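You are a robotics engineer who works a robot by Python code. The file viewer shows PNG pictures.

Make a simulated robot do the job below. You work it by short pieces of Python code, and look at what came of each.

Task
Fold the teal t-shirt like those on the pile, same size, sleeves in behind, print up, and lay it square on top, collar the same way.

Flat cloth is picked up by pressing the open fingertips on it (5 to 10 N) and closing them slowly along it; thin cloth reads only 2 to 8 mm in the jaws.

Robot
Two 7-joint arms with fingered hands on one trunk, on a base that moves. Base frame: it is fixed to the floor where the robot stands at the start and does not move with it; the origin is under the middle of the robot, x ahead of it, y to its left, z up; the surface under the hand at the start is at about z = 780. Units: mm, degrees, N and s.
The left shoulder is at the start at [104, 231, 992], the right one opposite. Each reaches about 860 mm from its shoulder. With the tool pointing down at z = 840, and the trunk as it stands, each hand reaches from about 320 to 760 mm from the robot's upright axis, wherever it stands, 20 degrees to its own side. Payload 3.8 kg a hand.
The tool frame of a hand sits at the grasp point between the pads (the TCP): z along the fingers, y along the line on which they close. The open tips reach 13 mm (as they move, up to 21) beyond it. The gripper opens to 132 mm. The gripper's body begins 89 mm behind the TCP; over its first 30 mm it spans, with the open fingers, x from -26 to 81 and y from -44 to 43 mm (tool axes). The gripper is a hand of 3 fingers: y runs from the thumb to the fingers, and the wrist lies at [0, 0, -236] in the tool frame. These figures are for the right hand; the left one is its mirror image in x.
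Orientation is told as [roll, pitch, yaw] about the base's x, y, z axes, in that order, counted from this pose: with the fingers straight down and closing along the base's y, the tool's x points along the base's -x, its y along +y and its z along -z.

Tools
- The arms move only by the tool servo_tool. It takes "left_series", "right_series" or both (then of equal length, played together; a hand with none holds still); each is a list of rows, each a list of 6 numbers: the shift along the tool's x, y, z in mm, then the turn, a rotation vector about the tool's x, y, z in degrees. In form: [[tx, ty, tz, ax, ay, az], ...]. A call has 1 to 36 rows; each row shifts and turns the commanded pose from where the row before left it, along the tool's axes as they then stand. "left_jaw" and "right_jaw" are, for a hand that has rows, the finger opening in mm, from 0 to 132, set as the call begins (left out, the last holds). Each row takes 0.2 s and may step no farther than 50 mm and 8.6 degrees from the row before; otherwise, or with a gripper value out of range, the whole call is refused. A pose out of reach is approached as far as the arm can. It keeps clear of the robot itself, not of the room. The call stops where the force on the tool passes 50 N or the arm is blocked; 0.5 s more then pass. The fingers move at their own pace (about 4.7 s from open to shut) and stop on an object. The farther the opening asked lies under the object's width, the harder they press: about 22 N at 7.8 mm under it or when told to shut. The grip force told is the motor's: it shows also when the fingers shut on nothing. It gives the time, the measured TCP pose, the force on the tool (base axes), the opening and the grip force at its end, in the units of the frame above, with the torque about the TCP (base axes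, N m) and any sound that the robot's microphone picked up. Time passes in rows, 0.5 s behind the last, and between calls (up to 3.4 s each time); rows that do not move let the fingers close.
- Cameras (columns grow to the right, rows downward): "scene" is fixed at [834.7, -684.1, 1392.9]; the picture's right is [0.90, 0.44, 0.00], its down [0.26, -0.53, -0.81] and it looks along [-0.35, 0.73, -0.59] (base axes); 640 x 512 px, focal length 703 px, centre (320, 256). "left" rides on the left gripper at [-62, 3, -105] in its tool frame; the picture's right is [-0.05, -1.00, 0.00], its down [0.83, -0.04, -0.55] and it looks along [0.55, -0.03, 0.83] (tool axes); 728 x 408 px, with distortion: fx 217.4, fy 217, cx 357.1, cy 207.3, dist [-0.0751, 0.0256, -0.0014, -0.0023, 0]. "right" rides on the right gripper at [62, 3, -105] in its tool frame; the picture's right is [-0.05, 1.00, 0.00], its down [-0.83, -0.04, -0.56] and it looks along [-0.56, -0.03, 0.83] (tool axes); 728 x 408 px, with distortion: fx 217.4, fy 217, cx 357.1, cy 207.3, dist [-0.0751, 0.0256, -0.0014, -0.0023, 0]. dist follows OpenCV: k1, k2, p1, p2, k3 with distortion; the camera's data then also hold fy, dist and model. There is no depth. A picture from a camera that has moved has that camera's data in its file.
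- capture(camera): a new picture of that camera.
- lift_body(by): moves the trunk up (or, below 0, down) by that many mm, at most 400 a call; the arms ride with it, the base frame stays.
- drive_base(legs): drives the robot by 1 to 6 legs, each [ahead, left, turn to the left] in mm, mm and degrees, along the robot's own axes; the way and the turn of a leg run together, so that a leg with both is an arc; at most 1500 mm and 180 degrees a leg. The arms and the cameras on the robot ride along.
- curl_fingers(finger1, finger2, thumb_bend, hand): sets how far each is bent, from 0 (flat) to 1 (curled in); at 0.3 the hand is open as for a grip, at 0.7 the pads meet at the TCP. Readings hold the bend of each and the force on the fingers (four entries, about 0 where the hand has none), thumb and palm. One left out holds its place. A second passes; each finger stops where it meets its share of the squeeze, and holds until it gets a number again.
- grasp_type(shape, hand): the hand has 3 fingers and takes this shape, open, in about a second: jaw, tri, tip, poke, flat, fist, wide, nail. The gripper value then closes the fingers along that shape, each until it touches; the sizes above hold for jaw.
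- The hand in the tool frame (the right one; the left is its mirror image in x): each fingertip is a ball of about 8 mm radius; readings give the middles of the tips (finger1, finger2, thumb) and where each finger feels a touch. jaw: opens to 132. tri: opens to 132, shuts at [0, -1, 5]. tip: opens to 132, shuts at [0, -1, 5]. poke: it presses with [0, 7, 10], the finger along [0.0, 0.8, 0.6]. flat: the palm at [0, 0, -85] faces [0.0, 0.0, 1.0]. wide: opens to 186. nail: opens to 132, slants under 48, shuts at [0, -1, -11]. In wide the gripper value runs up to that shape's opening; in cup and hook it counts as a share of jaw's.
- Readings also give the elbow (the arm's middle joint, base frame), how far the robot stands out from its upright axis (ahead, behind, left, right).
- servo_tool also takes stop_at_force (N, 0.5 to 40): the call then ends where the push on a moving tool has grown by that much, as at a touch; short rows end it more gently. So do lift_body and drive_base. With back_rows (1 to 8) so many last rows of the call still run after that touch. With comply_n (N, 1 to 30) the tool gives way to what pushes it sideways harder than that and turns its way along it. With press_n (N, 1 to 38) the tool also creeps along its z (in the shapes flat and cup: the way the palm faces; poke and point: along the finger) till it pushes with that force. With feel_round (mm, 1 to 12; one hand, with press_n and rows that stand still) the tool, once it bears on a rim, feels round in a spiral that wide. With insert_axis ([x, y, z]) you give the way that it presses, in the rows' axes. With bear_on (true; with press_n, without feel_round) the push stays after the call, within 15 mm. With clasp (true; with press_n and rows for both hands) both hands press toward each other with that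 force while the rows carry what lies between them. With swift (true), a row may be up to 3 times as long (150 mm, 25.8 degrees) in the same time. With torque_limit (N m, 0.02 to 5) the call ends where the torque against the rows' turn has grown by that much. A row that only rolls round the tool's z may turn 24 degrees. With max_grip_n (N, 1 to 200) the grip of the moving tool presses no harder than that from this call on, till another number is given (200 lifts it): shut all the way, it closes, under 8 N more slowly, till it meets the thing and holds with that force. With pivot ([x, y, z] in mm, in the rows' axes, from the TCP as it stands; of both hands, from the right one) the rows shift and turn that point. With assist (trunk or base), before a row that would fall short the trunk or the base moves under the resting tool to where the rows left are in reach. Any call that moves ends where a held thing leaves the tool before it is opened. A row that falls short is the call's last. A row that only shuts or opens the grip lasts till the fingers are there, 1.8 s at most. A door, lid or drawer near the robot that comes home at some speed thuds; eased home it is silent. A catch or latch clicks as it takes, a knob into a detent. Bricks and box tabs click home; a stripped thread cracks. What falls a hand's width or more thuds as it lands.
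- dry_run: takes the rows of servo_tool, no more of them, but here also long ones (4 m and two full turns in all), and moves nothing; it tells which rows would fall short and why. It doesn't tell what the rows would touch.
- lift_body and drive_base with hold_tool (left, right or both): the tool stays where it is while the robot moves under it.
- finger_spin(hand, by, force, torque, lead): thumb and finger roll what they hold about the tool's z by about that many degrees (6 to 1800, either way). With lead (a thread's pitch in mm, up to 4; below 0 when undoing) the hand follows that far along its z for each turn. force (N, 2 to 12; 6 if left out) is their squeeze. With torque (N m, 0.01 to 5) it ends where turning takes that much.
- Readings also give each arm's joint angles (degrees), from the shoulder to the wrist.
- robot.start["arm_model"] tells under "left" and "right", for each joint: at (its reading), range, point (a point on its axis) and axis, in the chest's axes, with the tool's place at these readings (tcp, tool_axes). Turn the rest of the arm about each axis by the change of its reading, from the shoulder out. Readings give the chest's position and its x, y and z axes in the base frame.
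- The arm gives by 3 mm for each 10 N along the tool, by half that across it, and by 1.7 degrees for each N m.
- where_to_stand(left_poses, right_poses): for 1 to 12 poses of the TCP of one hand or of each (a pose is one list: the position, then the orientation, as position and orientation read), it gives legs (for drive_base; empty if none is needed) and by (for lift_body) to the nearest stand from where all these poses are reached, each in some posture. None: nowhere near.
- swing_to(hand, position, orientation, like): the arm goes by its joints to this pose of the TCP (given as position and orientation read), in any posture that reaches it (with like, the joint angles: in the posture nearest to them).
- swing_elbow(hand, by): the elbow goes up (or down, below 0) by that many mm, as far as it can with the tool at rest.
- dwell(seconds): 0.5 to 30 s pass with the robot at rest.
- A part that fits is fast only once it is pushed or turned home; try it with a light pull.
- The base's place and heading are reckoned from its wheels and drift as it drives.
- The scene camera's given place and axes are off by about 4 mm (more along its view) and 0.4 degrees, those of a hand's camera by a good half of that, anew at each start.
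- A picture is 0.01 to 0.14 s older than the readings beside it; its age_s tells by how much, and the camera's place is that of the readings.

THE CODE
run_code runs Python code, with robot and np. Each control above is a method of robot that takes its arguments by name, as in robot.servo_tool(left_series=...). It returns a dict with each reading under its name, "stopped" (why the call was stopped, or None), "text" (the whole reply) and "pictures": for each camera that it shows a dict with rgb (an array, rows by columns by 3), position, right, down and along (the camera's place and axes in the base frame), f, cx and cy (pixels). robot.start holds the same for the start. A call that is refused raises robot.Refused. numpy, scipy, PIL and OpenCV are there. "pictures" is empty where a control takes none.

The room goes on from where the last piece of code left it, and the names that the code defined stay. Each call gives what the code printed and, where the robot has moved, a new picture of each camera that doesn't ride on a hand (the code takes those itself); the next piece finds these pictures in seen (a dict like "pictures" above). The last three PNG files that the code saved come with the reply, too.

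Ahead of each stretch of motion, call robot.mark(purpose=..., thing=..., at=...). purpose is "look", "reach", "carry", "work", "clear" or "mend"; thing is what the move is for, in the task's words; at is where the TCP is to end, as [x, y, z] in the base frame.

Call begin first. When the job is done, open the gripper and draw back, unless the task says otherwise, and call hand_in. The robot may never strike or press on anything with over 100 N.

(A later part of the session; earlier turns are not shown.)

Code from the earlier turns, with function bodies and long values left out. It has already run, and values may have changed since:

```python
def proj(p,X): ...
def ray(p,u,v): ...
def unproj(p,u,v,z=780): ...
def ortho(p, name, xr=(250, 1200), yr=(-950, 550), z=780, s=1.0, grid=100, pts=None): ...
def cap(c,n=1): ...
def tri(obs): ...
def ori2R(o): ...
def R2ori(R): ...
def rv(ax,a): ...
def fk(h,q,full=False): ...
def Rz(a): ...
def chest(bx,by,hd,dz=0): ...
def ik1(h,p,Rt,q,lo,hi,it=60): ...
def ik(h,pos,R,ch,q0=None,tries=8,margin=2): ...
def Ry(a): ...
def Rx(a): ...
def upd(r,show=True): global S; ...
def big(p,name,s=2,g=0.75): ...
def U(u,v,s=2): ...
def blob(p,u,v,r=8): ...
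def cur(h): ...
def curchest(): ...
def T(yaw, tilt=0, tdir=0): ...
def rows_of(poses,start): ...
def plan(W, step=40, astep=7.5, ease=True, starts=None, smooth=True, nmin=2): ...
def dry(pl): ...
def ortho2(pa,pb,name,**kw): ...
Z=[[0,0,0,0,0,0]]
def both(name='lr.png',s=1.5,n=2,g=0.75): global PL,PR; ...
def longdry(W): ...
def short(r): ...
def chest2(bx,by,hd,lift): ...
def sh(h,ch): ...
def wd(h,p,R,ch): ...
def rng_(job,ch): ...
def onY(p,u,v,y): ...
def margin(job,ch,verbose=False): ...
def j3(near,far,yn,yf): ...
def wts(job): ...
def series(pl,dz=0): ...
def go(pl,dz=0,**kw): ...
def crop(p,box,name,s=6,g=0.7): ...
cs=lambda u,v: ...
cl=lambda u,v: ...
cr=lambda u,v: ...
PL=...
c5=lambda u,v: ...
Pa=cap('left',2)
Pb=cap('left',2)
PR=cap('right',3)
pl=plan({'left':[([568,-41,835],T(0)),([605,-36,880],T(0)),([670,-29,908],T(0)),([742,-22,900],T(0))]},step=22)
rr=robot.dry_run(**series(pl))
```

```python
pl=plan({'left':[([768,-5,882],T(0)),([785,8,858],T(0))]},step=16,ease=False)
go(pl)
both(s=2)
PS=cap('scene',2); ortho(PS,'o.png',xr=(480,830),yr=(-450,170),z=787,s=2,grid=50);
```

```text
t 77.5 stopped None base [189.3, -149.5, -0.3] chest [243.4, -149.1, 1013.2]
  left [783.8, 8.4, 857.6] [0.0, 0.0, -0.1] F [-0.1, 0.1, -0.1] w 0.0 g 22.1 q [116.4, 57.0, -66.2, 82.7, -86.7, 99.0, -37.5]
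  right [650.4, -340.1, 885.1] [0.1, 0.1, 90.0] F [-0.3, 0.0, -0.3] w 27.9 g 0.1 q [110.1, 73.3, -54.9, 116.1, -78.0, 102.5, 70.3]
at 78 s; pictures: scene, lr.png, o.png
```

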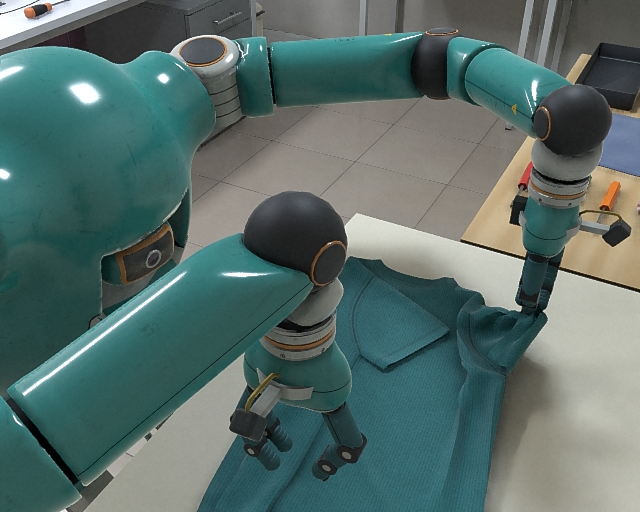

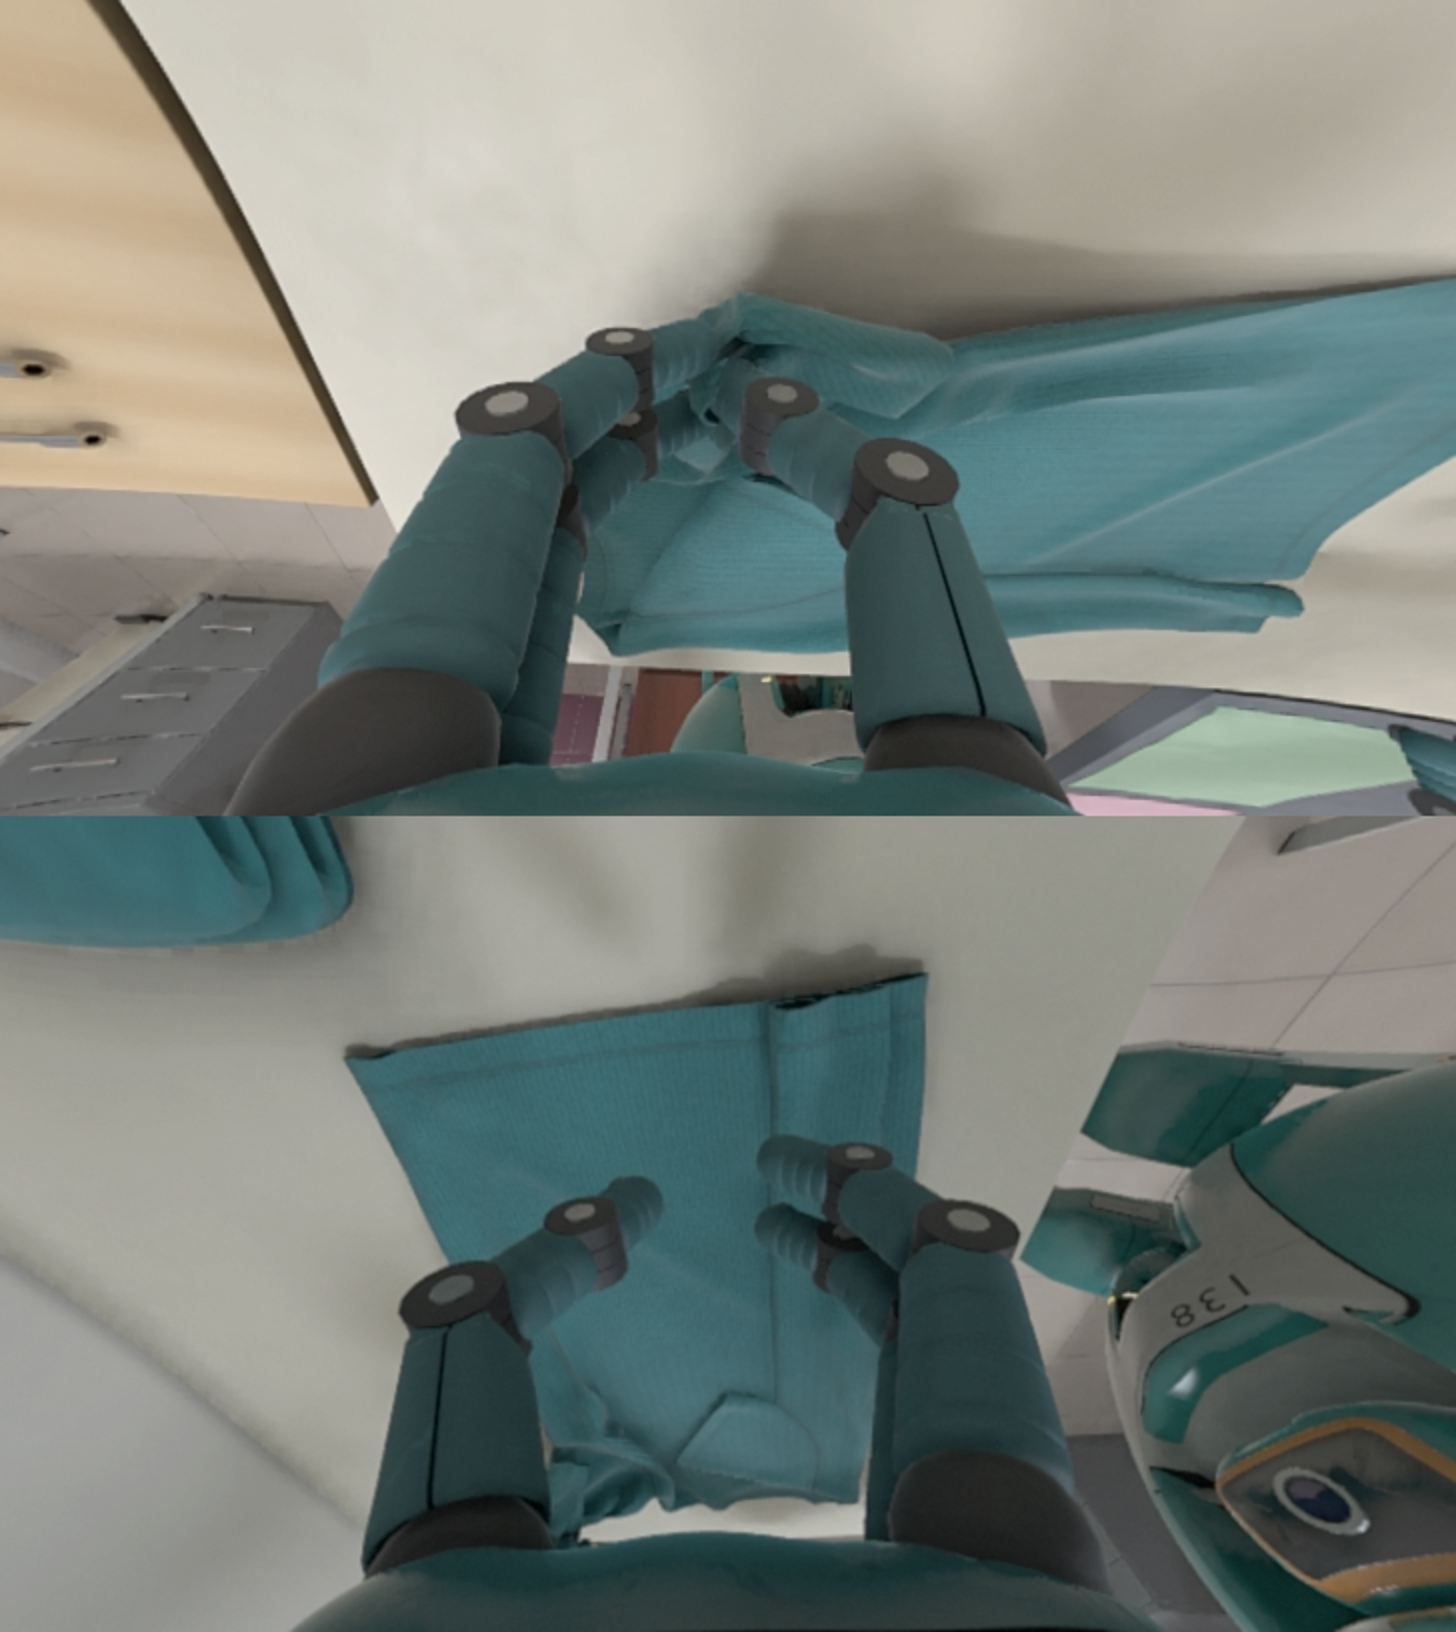

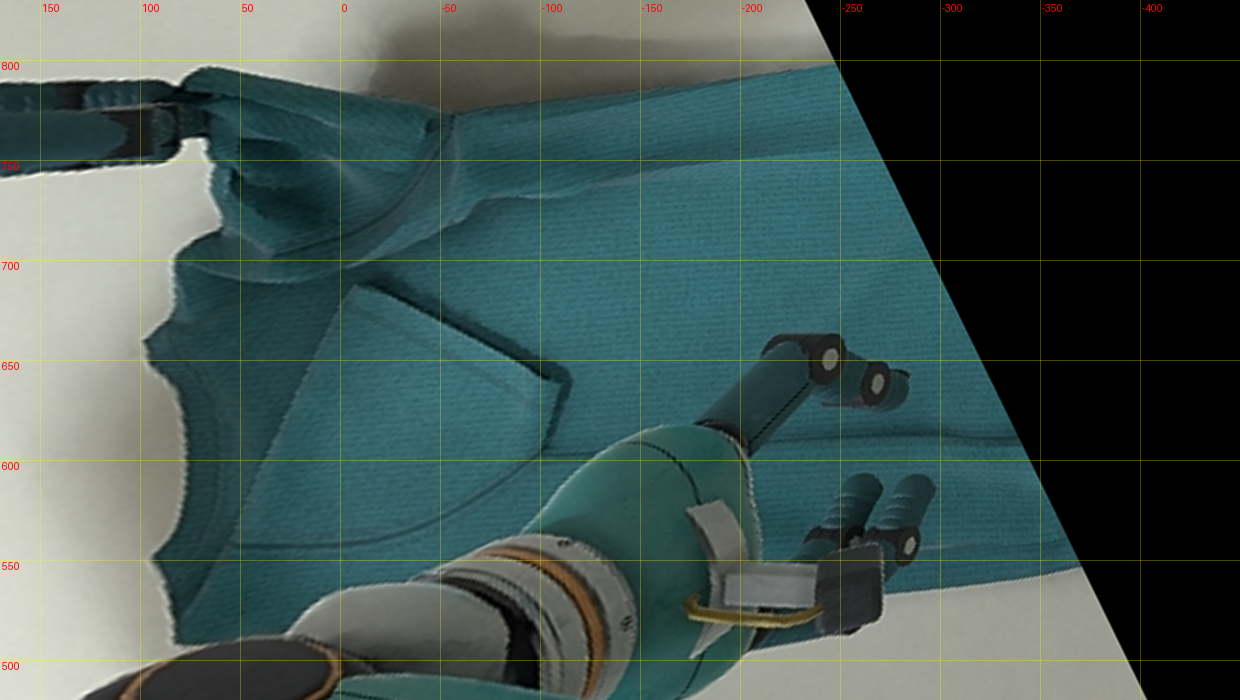

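```python
print(unproj(PR,*U(345,1057-816),789),unproj(PR,*U(928,973-816),790))
ortho(PR,'o2.png',xr=(480,880),yr=(-450,0),z=789,s=2,grid=50);
pl=plan({'left':[([820,4,838],T(0)),([848,-2,822],T(0))],'right':[([730,-350,870],T(93)),([790,-353,845],T(94))]},step=28)
rr=robot.dry_run(**series(pl)); print(len(pl['left']),short(rr))
if 'every row' in rr['text']:
    go(pl)
    both(s=2)
    PS=cap('scene',2); ortho(PS,'o.png',xr=(480,900),yr=(-450,170),z=787,s=2,grid=50);
    ortho(PR,'o2.png',xr=(480,900),yr=(-450,170),z=789,s=2,grid=50);
```

```text
[ 816.25090815 -372.21346925  789.        ] [ 560.02788773 -390.91366589  790.        ]
8 every row is in reach
t 80.0 stopped None base [189.3, -149.5, -0.3] chest [243.3, -149.2, 1013.2]
  left [847.6, -2.2, 822.2] [0.0, -0.1, -0.1] F [-0.4, -0.3, 0.1] w 0.0 g 22.5 q [116.8, 46.2, -68.9, 60.8, -91.1, 95.6, -49.4]
  right [789.8, -352.7, 844.8] [0.1, -0.2, 94.0] F [-0.2, 0.2, 0.0] w 27.9 g 0.1 q [110.1, 60.3, -59.9, 82.4, -90.4, 100.8, 43.1]
at 80 s; pictures: scene, lr.png, o.png, o2.png
```

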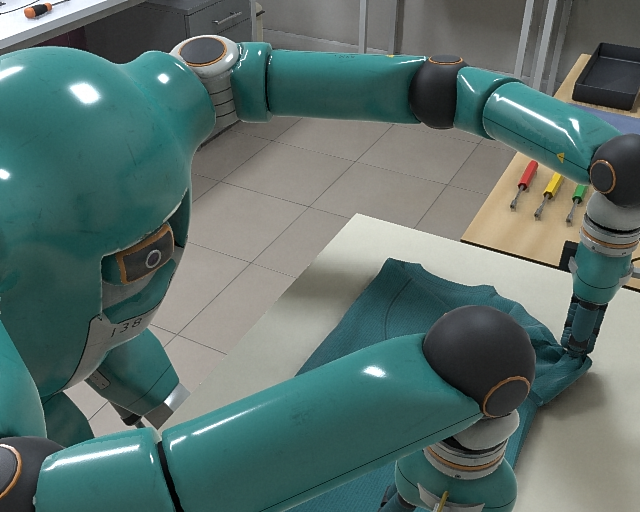

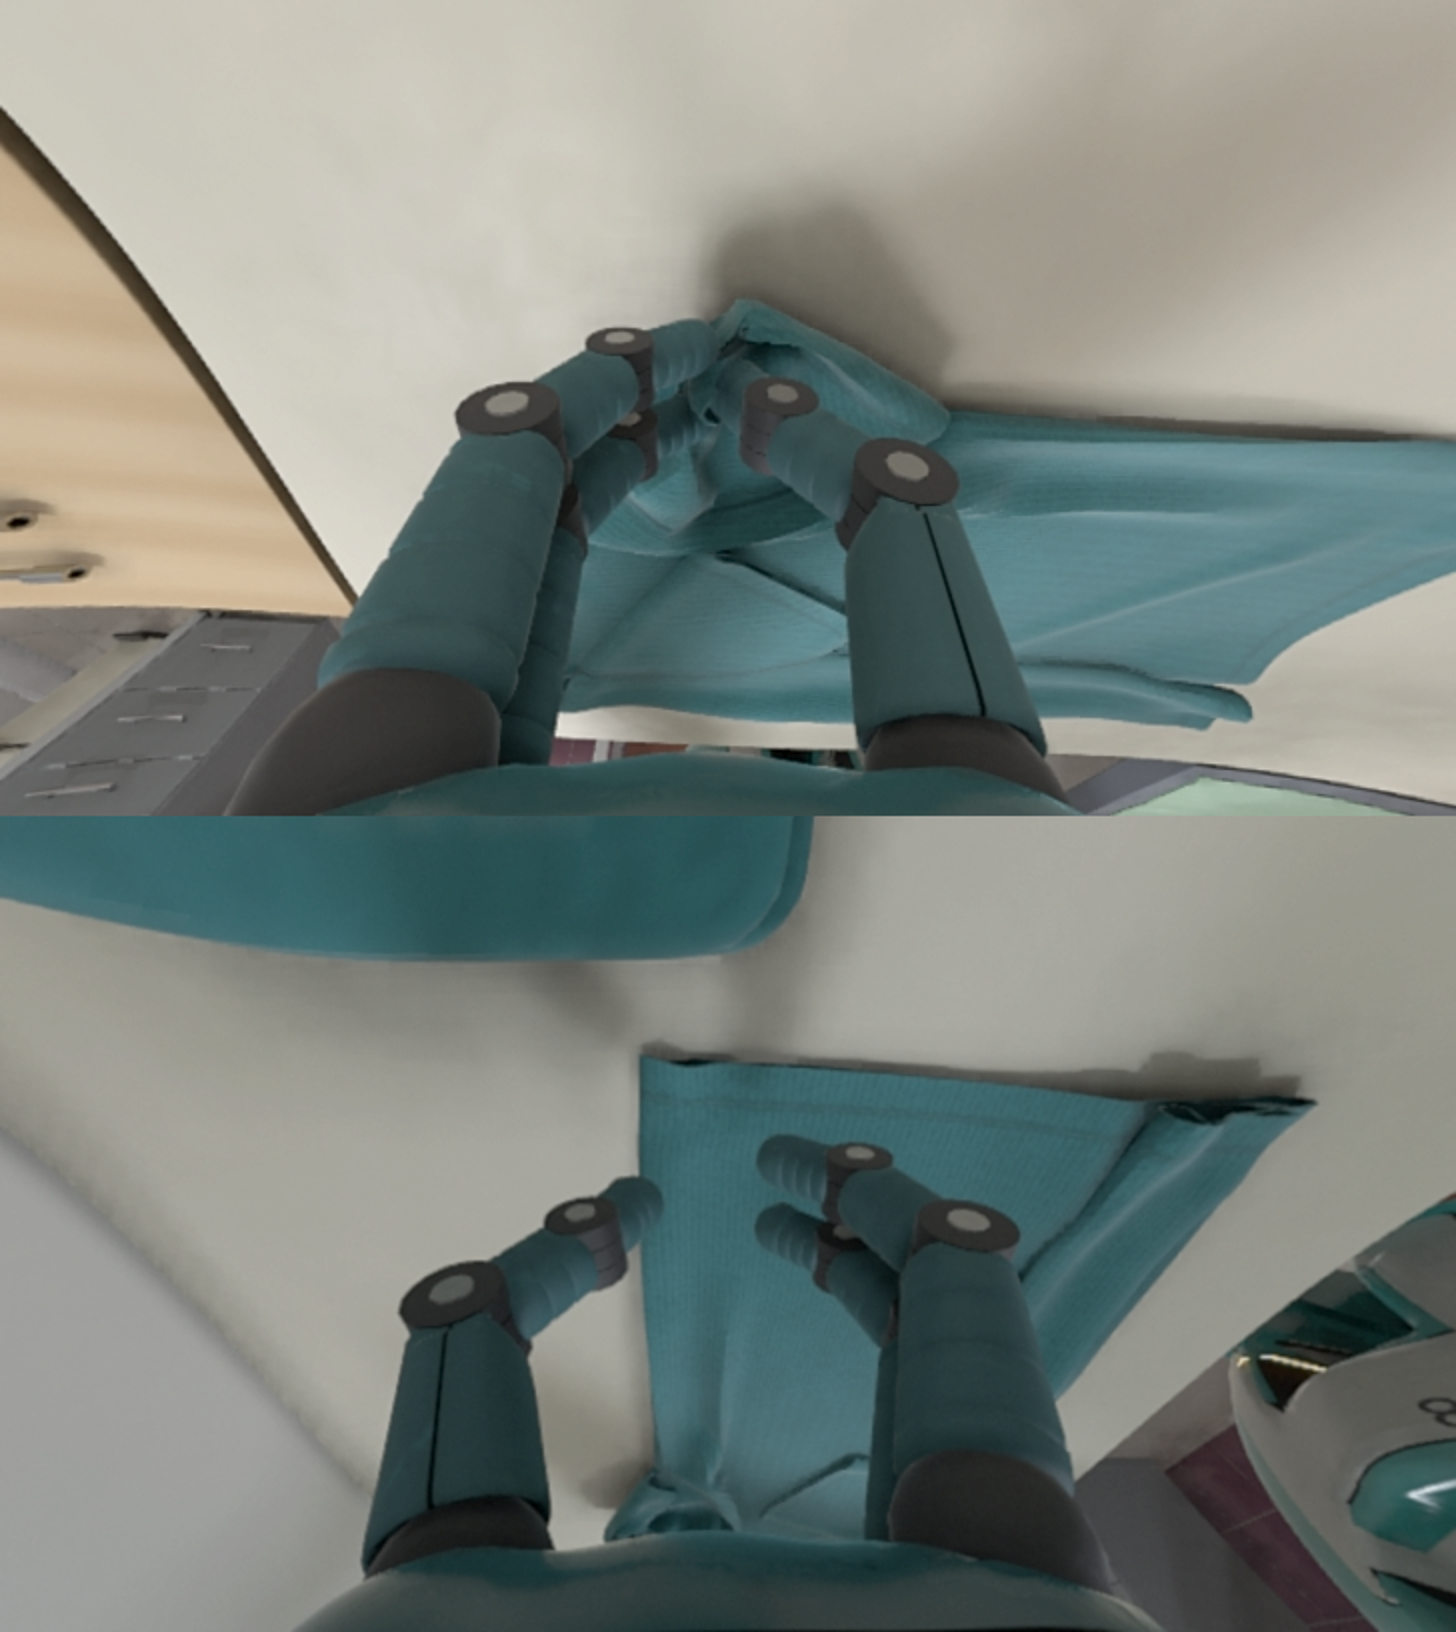

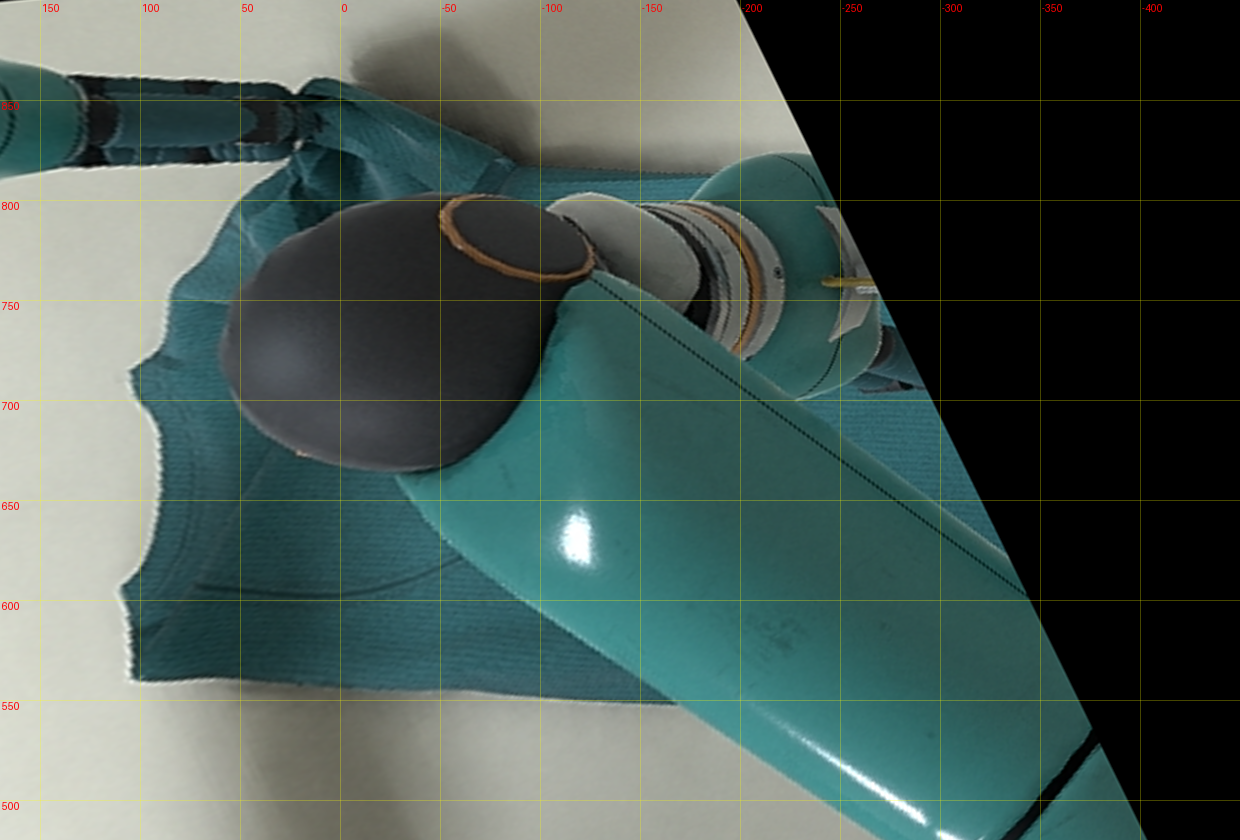

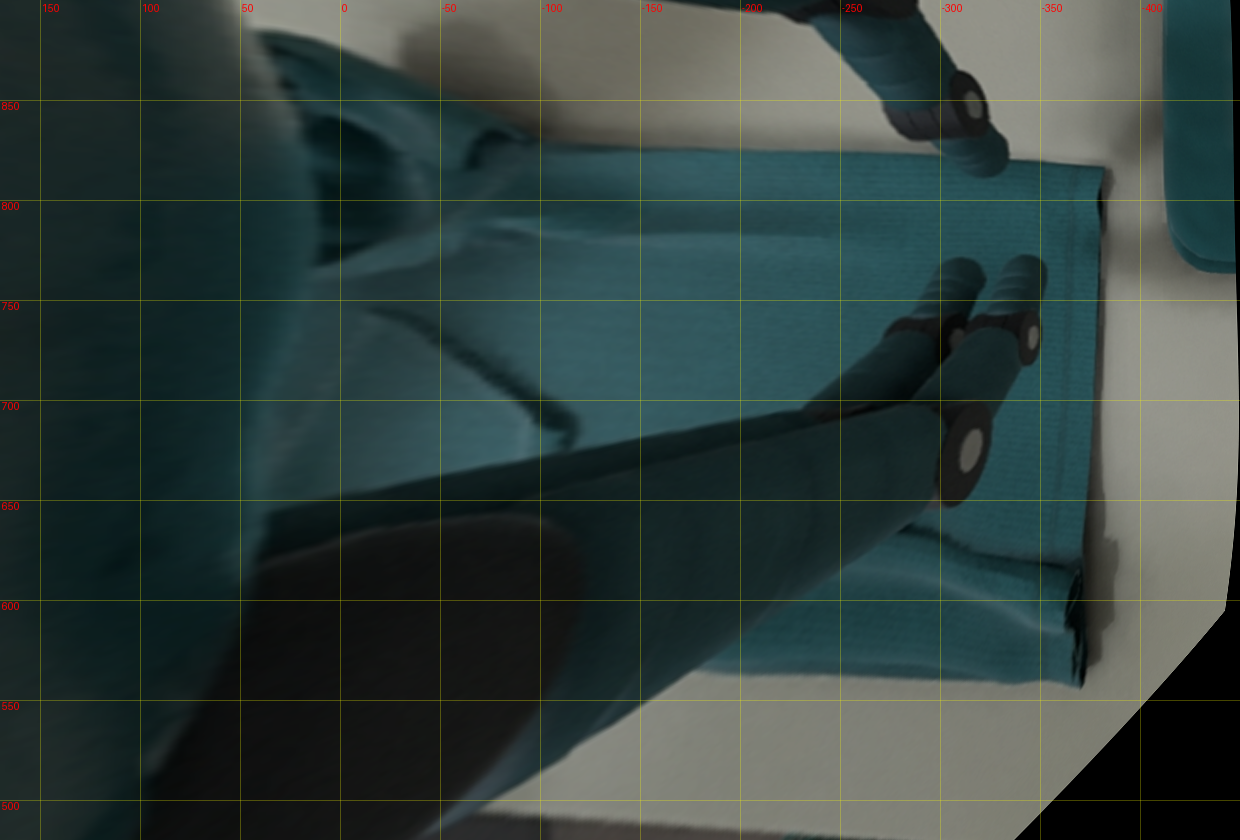

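```python
robot.mark(purpose='mend',thing='teal t-shirt',at=[785,-359,800])
pl=plan({'right':[([798,-359,805],T(89))]},step=20,ease=False)
go(pl)
upd(robot.servo_tool(right_series=Z*4,press_n=8))
Pa=cap('right',1)
upd(robot.servo_tool(right_series=[[0,2.6,0,0,0,0]]*5+Z*3,press_n=8,right_jaw=0))
Pb=cap('right',2)
crop(Pa,(230,60,560,260),'c1.png',3); crop(Pb,(230,60,728,300),'c2.png',3)
```

```text
t 81.0 stopped None base [189.3, -149.5, -0.3] chest [243.4, -149.2, 1013.2]
  left [847.5, -1.9, 822.3] [0.0, -0.1, 0.0] F [-0.3, 0.1, 0.1] w 0.0 g 21.8 q [116.8, 46.2, -68.9, 60.9, -91.1, 95.5, -49.3]
  right [798.5, -359.6, 805.0] [0.0, 0.2, 89.0] F [-0.3, -0.1, -0.1] w 27.9 g 0.1 q [106.7, 59.4, -61.2, 81.0, -93.1, 97.0, 46.2]
t 82.3 stopped None base [189.3, -149.5, -0.3] chest [242.6, -149.1, 1013.6]
  left [847.1, -2.1, 822.6] [0.0, -0.1, 0.0] F [-0.4, -0.3, 0.2] w 0.0 g 21.8 q [116.8, 46.2, -68.9, 60.9, -91.1, 95.5, -49.3]
  right [797.7, -359.7, 798.8] [0.1, 0.2, 89.1] F [-1.9, -0.8, 9.1] w 27.9 g 0.0 q [106.1, 59.2, -61.3, 80.9, -93.4, 96.5, 46.0]
t 84.4 stopped None base [189.3, -149.5, -0.3] chest [243.0, -149.1, 1013.5]
  left [847.4, -2.0, 822.5] [0.0, -0.1, 0.0] F [-0.4, -0.2, -0.1] w 0.0 g 21.8 q [116.8, 46.2, -68.9, 60.9, -91.1, 95.5, -49.3]
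  right [785.8, -358.4, 798.8] [-0.3, 0.1, 89.1] F [-0.1, 0.2, 7.0] w 0.0 g 22.1 q [105.2, 60.9, -60.9, 85.2, -93.1, 96.1, 48.5]
at 85 s; pictures: scene, c1.png, c2.png
```

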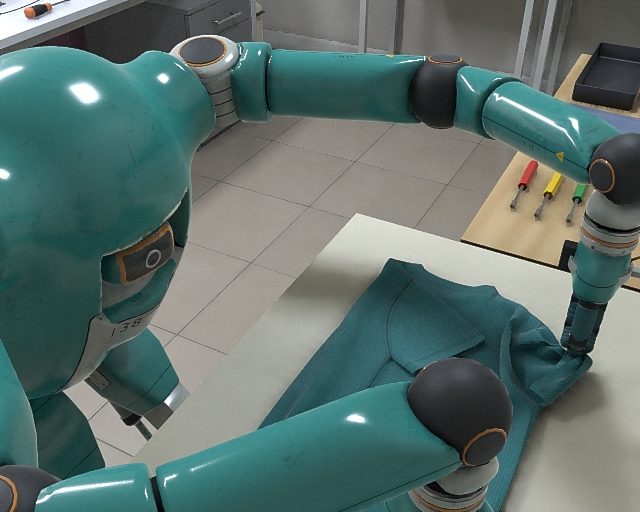

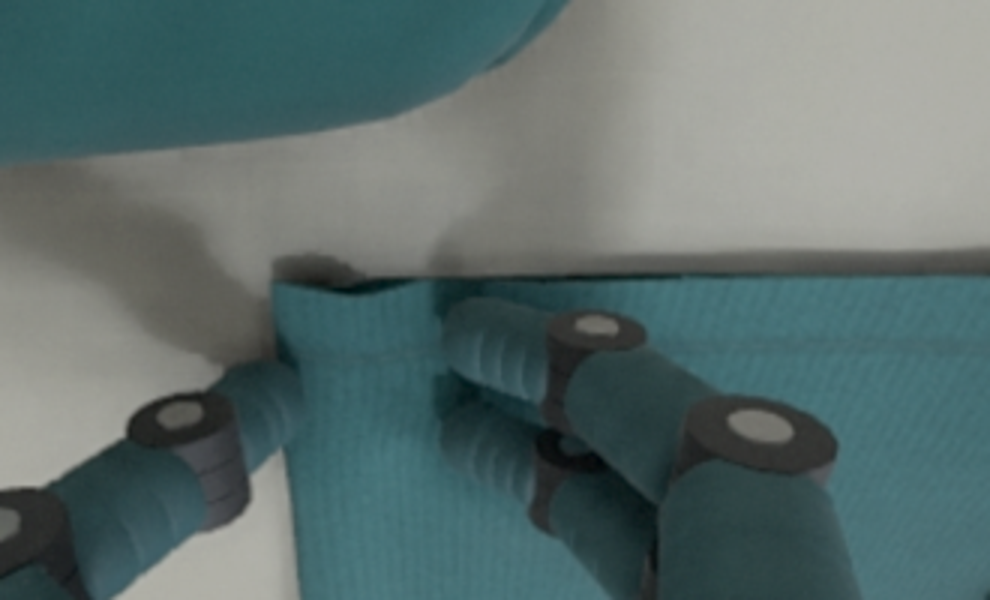

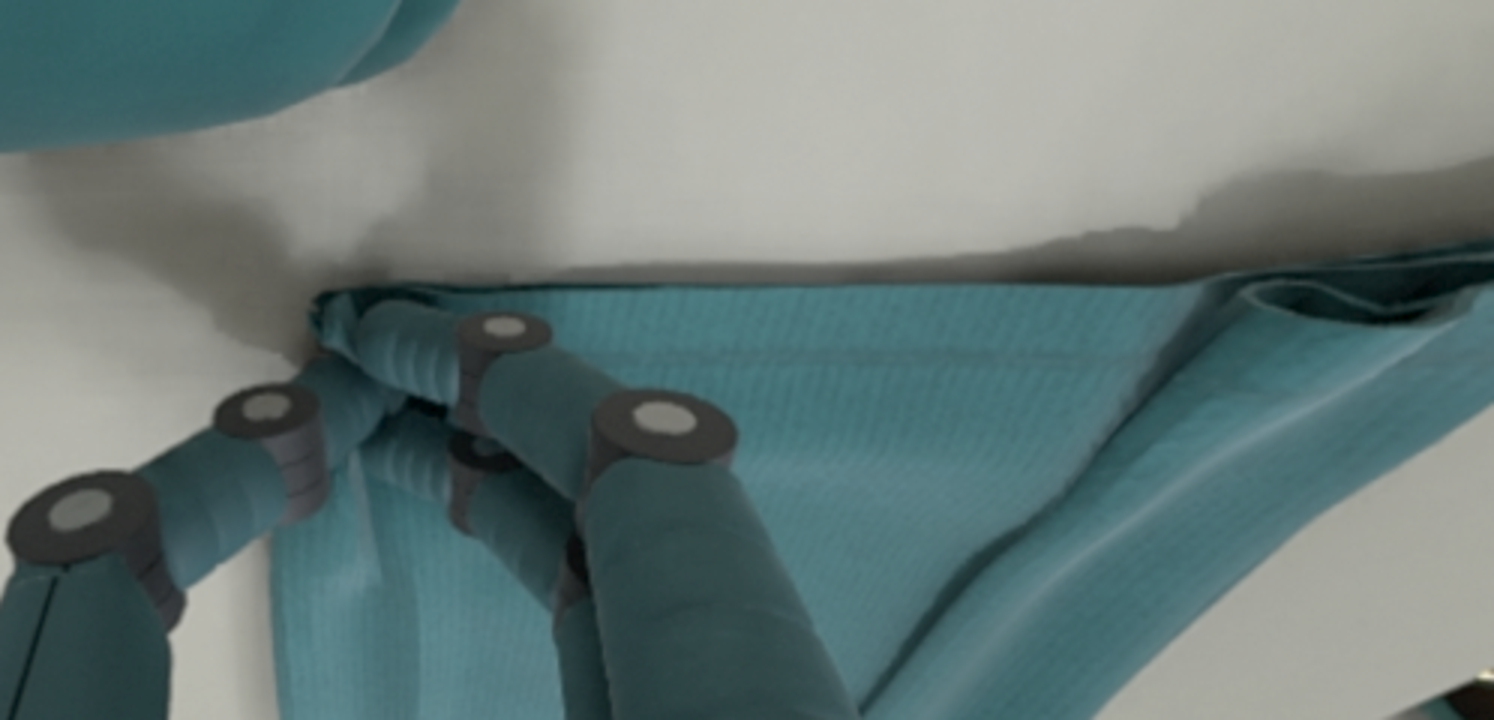

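```python
def series(pl,dz=0):
    return {h+'_series':rows_of(pl[h],(cur(h)[0]+np.array([0,0,dz.get(h,0) if isinstance(dz,dict) else dz]),cur(h)[1])) for h in pl}
W={'left':[([835,-4,852],T(0)),([805,-7,880],T(0)),([765,-10,892],T(0)),([725,-11,882],T(0)),([695,-11,858],T(0)),([680,-11,830],T(0))],
   'right':[([783,-358,813],T(89,4,0)),([773,-358,827],T(89,9,0)),([756,-358,834],T(89,14,0)),([737,-358,831],T(89,19,0)),([722,-358,822],T(89,24,0)),([712,-358,811],T(89,29,0))]}
pl=plan(W,step=20)
rr=robot.dry_run(**series(pl,{'right':-4})); print(len(pl['left']),short(rr))
if 'every row' in rr['text']:
    robot.mark(purpose='mend',thing='teal t-shirt',at=[670,-11,820])
    go(pl,dz={'right':-4})
    both(s=2)
    PS=cap('scene',2); ortho(PS,'o.png',xr=(480,830),yr=(-450,170),z=788,s=2,grid=50);
    ortho2(PL,PR,'o2.png',xr=(480,830),yr=(-450,170),z=790,s=2,grid=50);
```

```text
14 every row is in reach
t 87.9 stopped None base [189.3, -149.5, -0.3] chest [243.6, -149.3, 1011.3]
  left [680.3, -11.4, 830.9] [0.3, 0.4, 0.0] F [0.1, -0.1, 0.1] w 0.0 g 22.3 q [112.7, 63.7, -65.7, 109.5, -84.0, 95.7, -17.9]
  right [711.4, -358.8, 811.0] [-28.9, -0.3, 89.3] F [-0.1, 0.6, -0.2] w 0.0 g 21.9 q [95.0, 79.3, -56.9, 131.4, -116.5, 83.8, 77.1]
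at 88 s; pictures: scene, lr.png, o.png, o2.png
```

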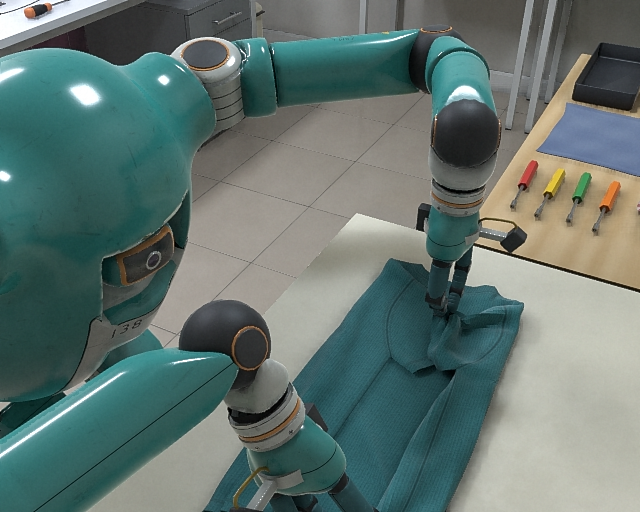

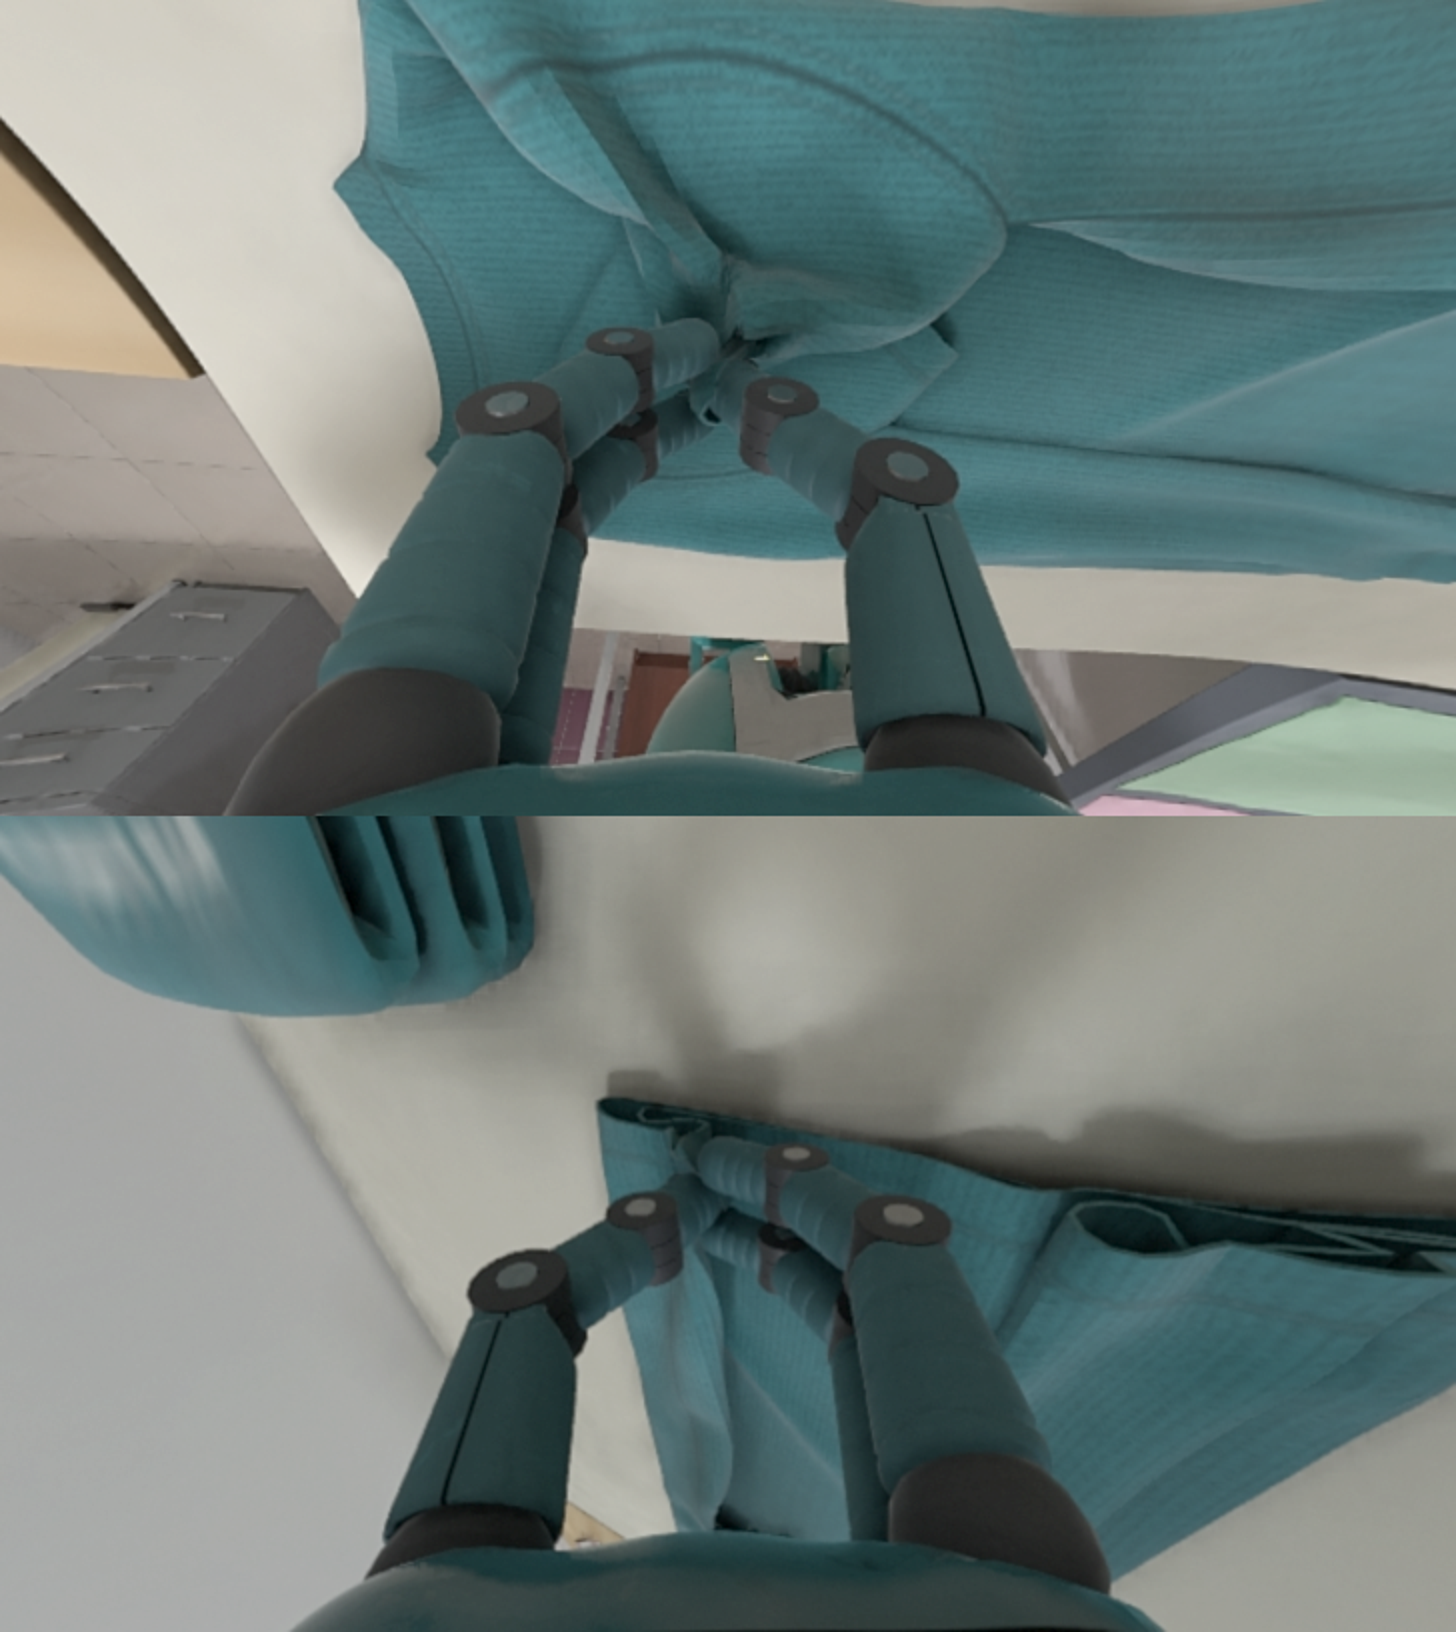

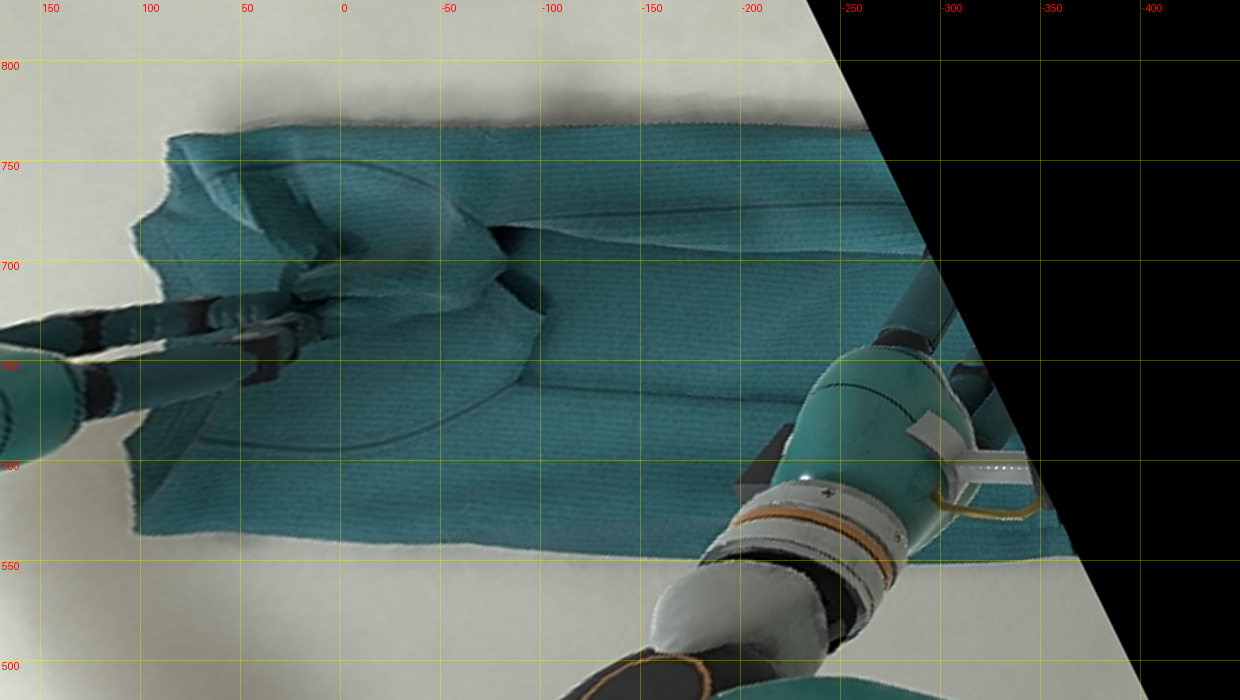

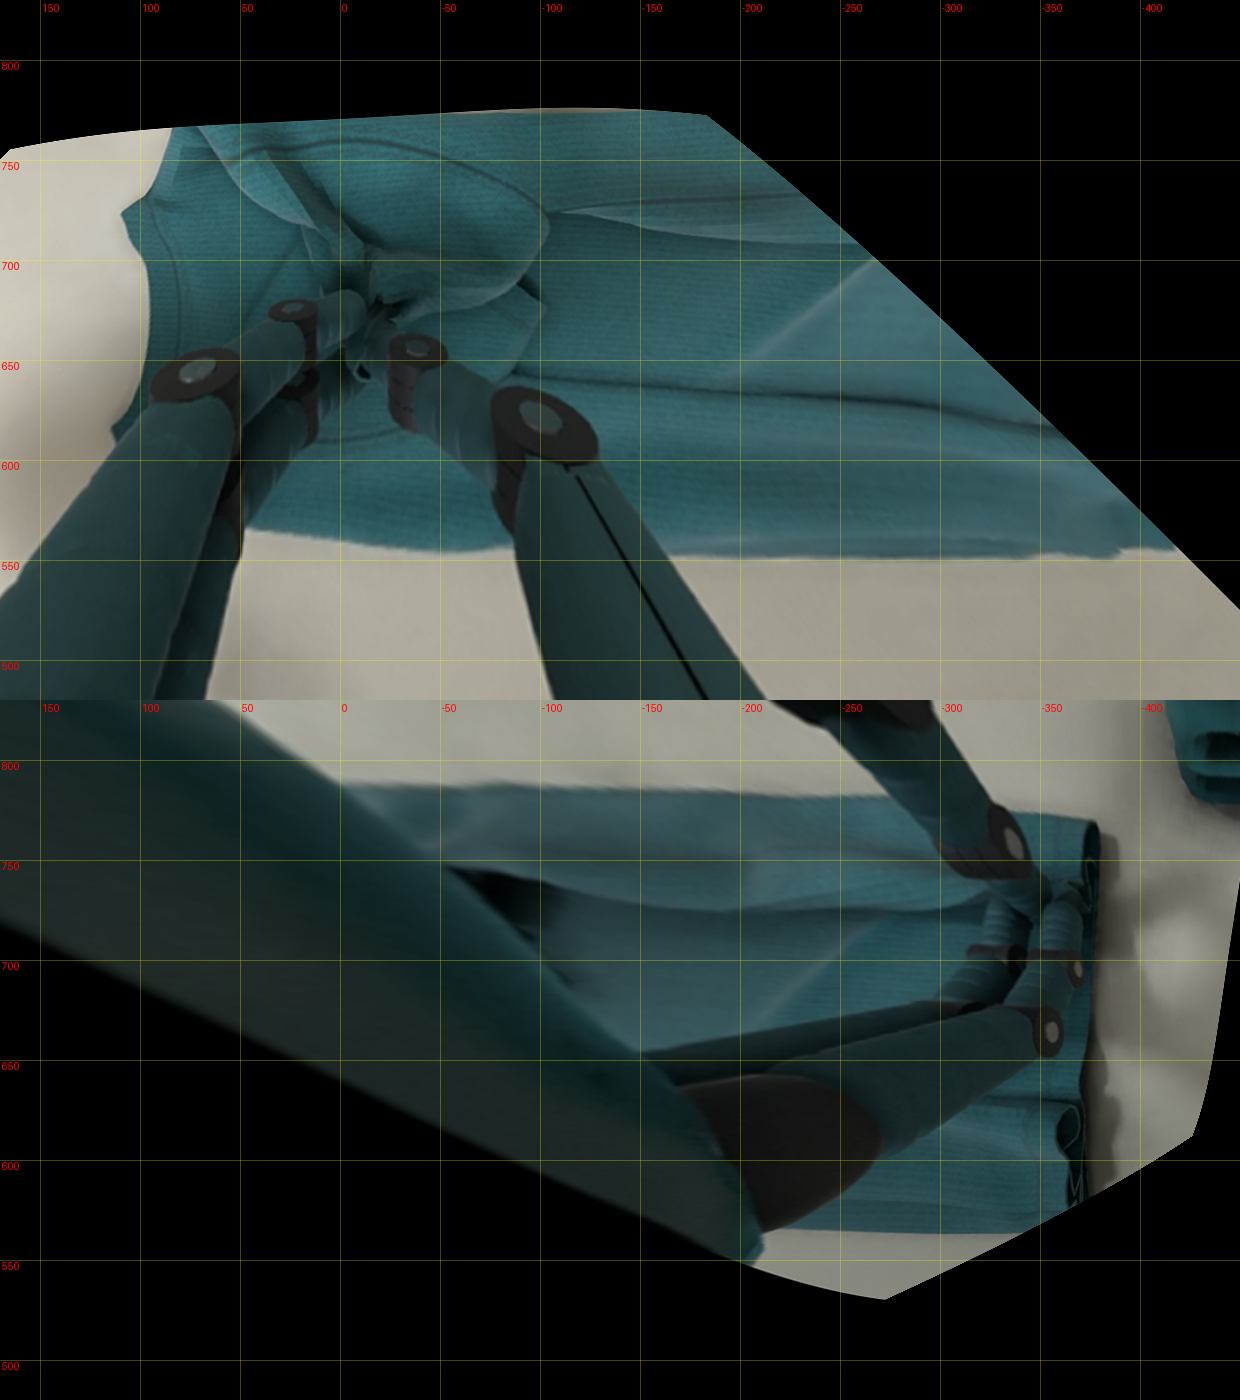

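```python
pl=plan({'left':[([655,-5,819],T(0))],'right':[([693,-358,811],T(89,27,0))]},step=7,ease=False)
rr=robot.dry_run(**series(pl)); print(len(pl['left']),short(rr))
if 'every row' in rr['text']:
    go(pl)
    both(s=2)
    PS=cap('scene',2); ortho(PS,'o.png',xr=(480,830),yr=(-450,170),z=788,s=2,grid=50);
    ortho(PR,'o2.png',xr=(480,830),yr=(-450,170),z=791,s=2,grid=50);
```

```text
5 every row is in reach
t 89.4 stopped None base [189.3, -149.5, -0.3] chest [243.0, -149.2, 1015.1]
  left [655.6, -4.7, 819.0] [-0.2, 0.2, 0.0] F [0.2, -0.1, 0.3] w 0.0 g 21.5 q [109.8, 66.5, -65.5, 116.1, -85.0, 93.3, -14.8]
  right [693.4, -357.4, 811.3] [-26.9, -0.7, 88.9] F [-0.1, 0.6, -0.1] w 0.0 g 21.9 q [94.9, 80.1, -57.1, 133.5, -114.2, 84.2, 78.8]
at 90 s; pictures: scene, lr.png, o.png, o2.png
```

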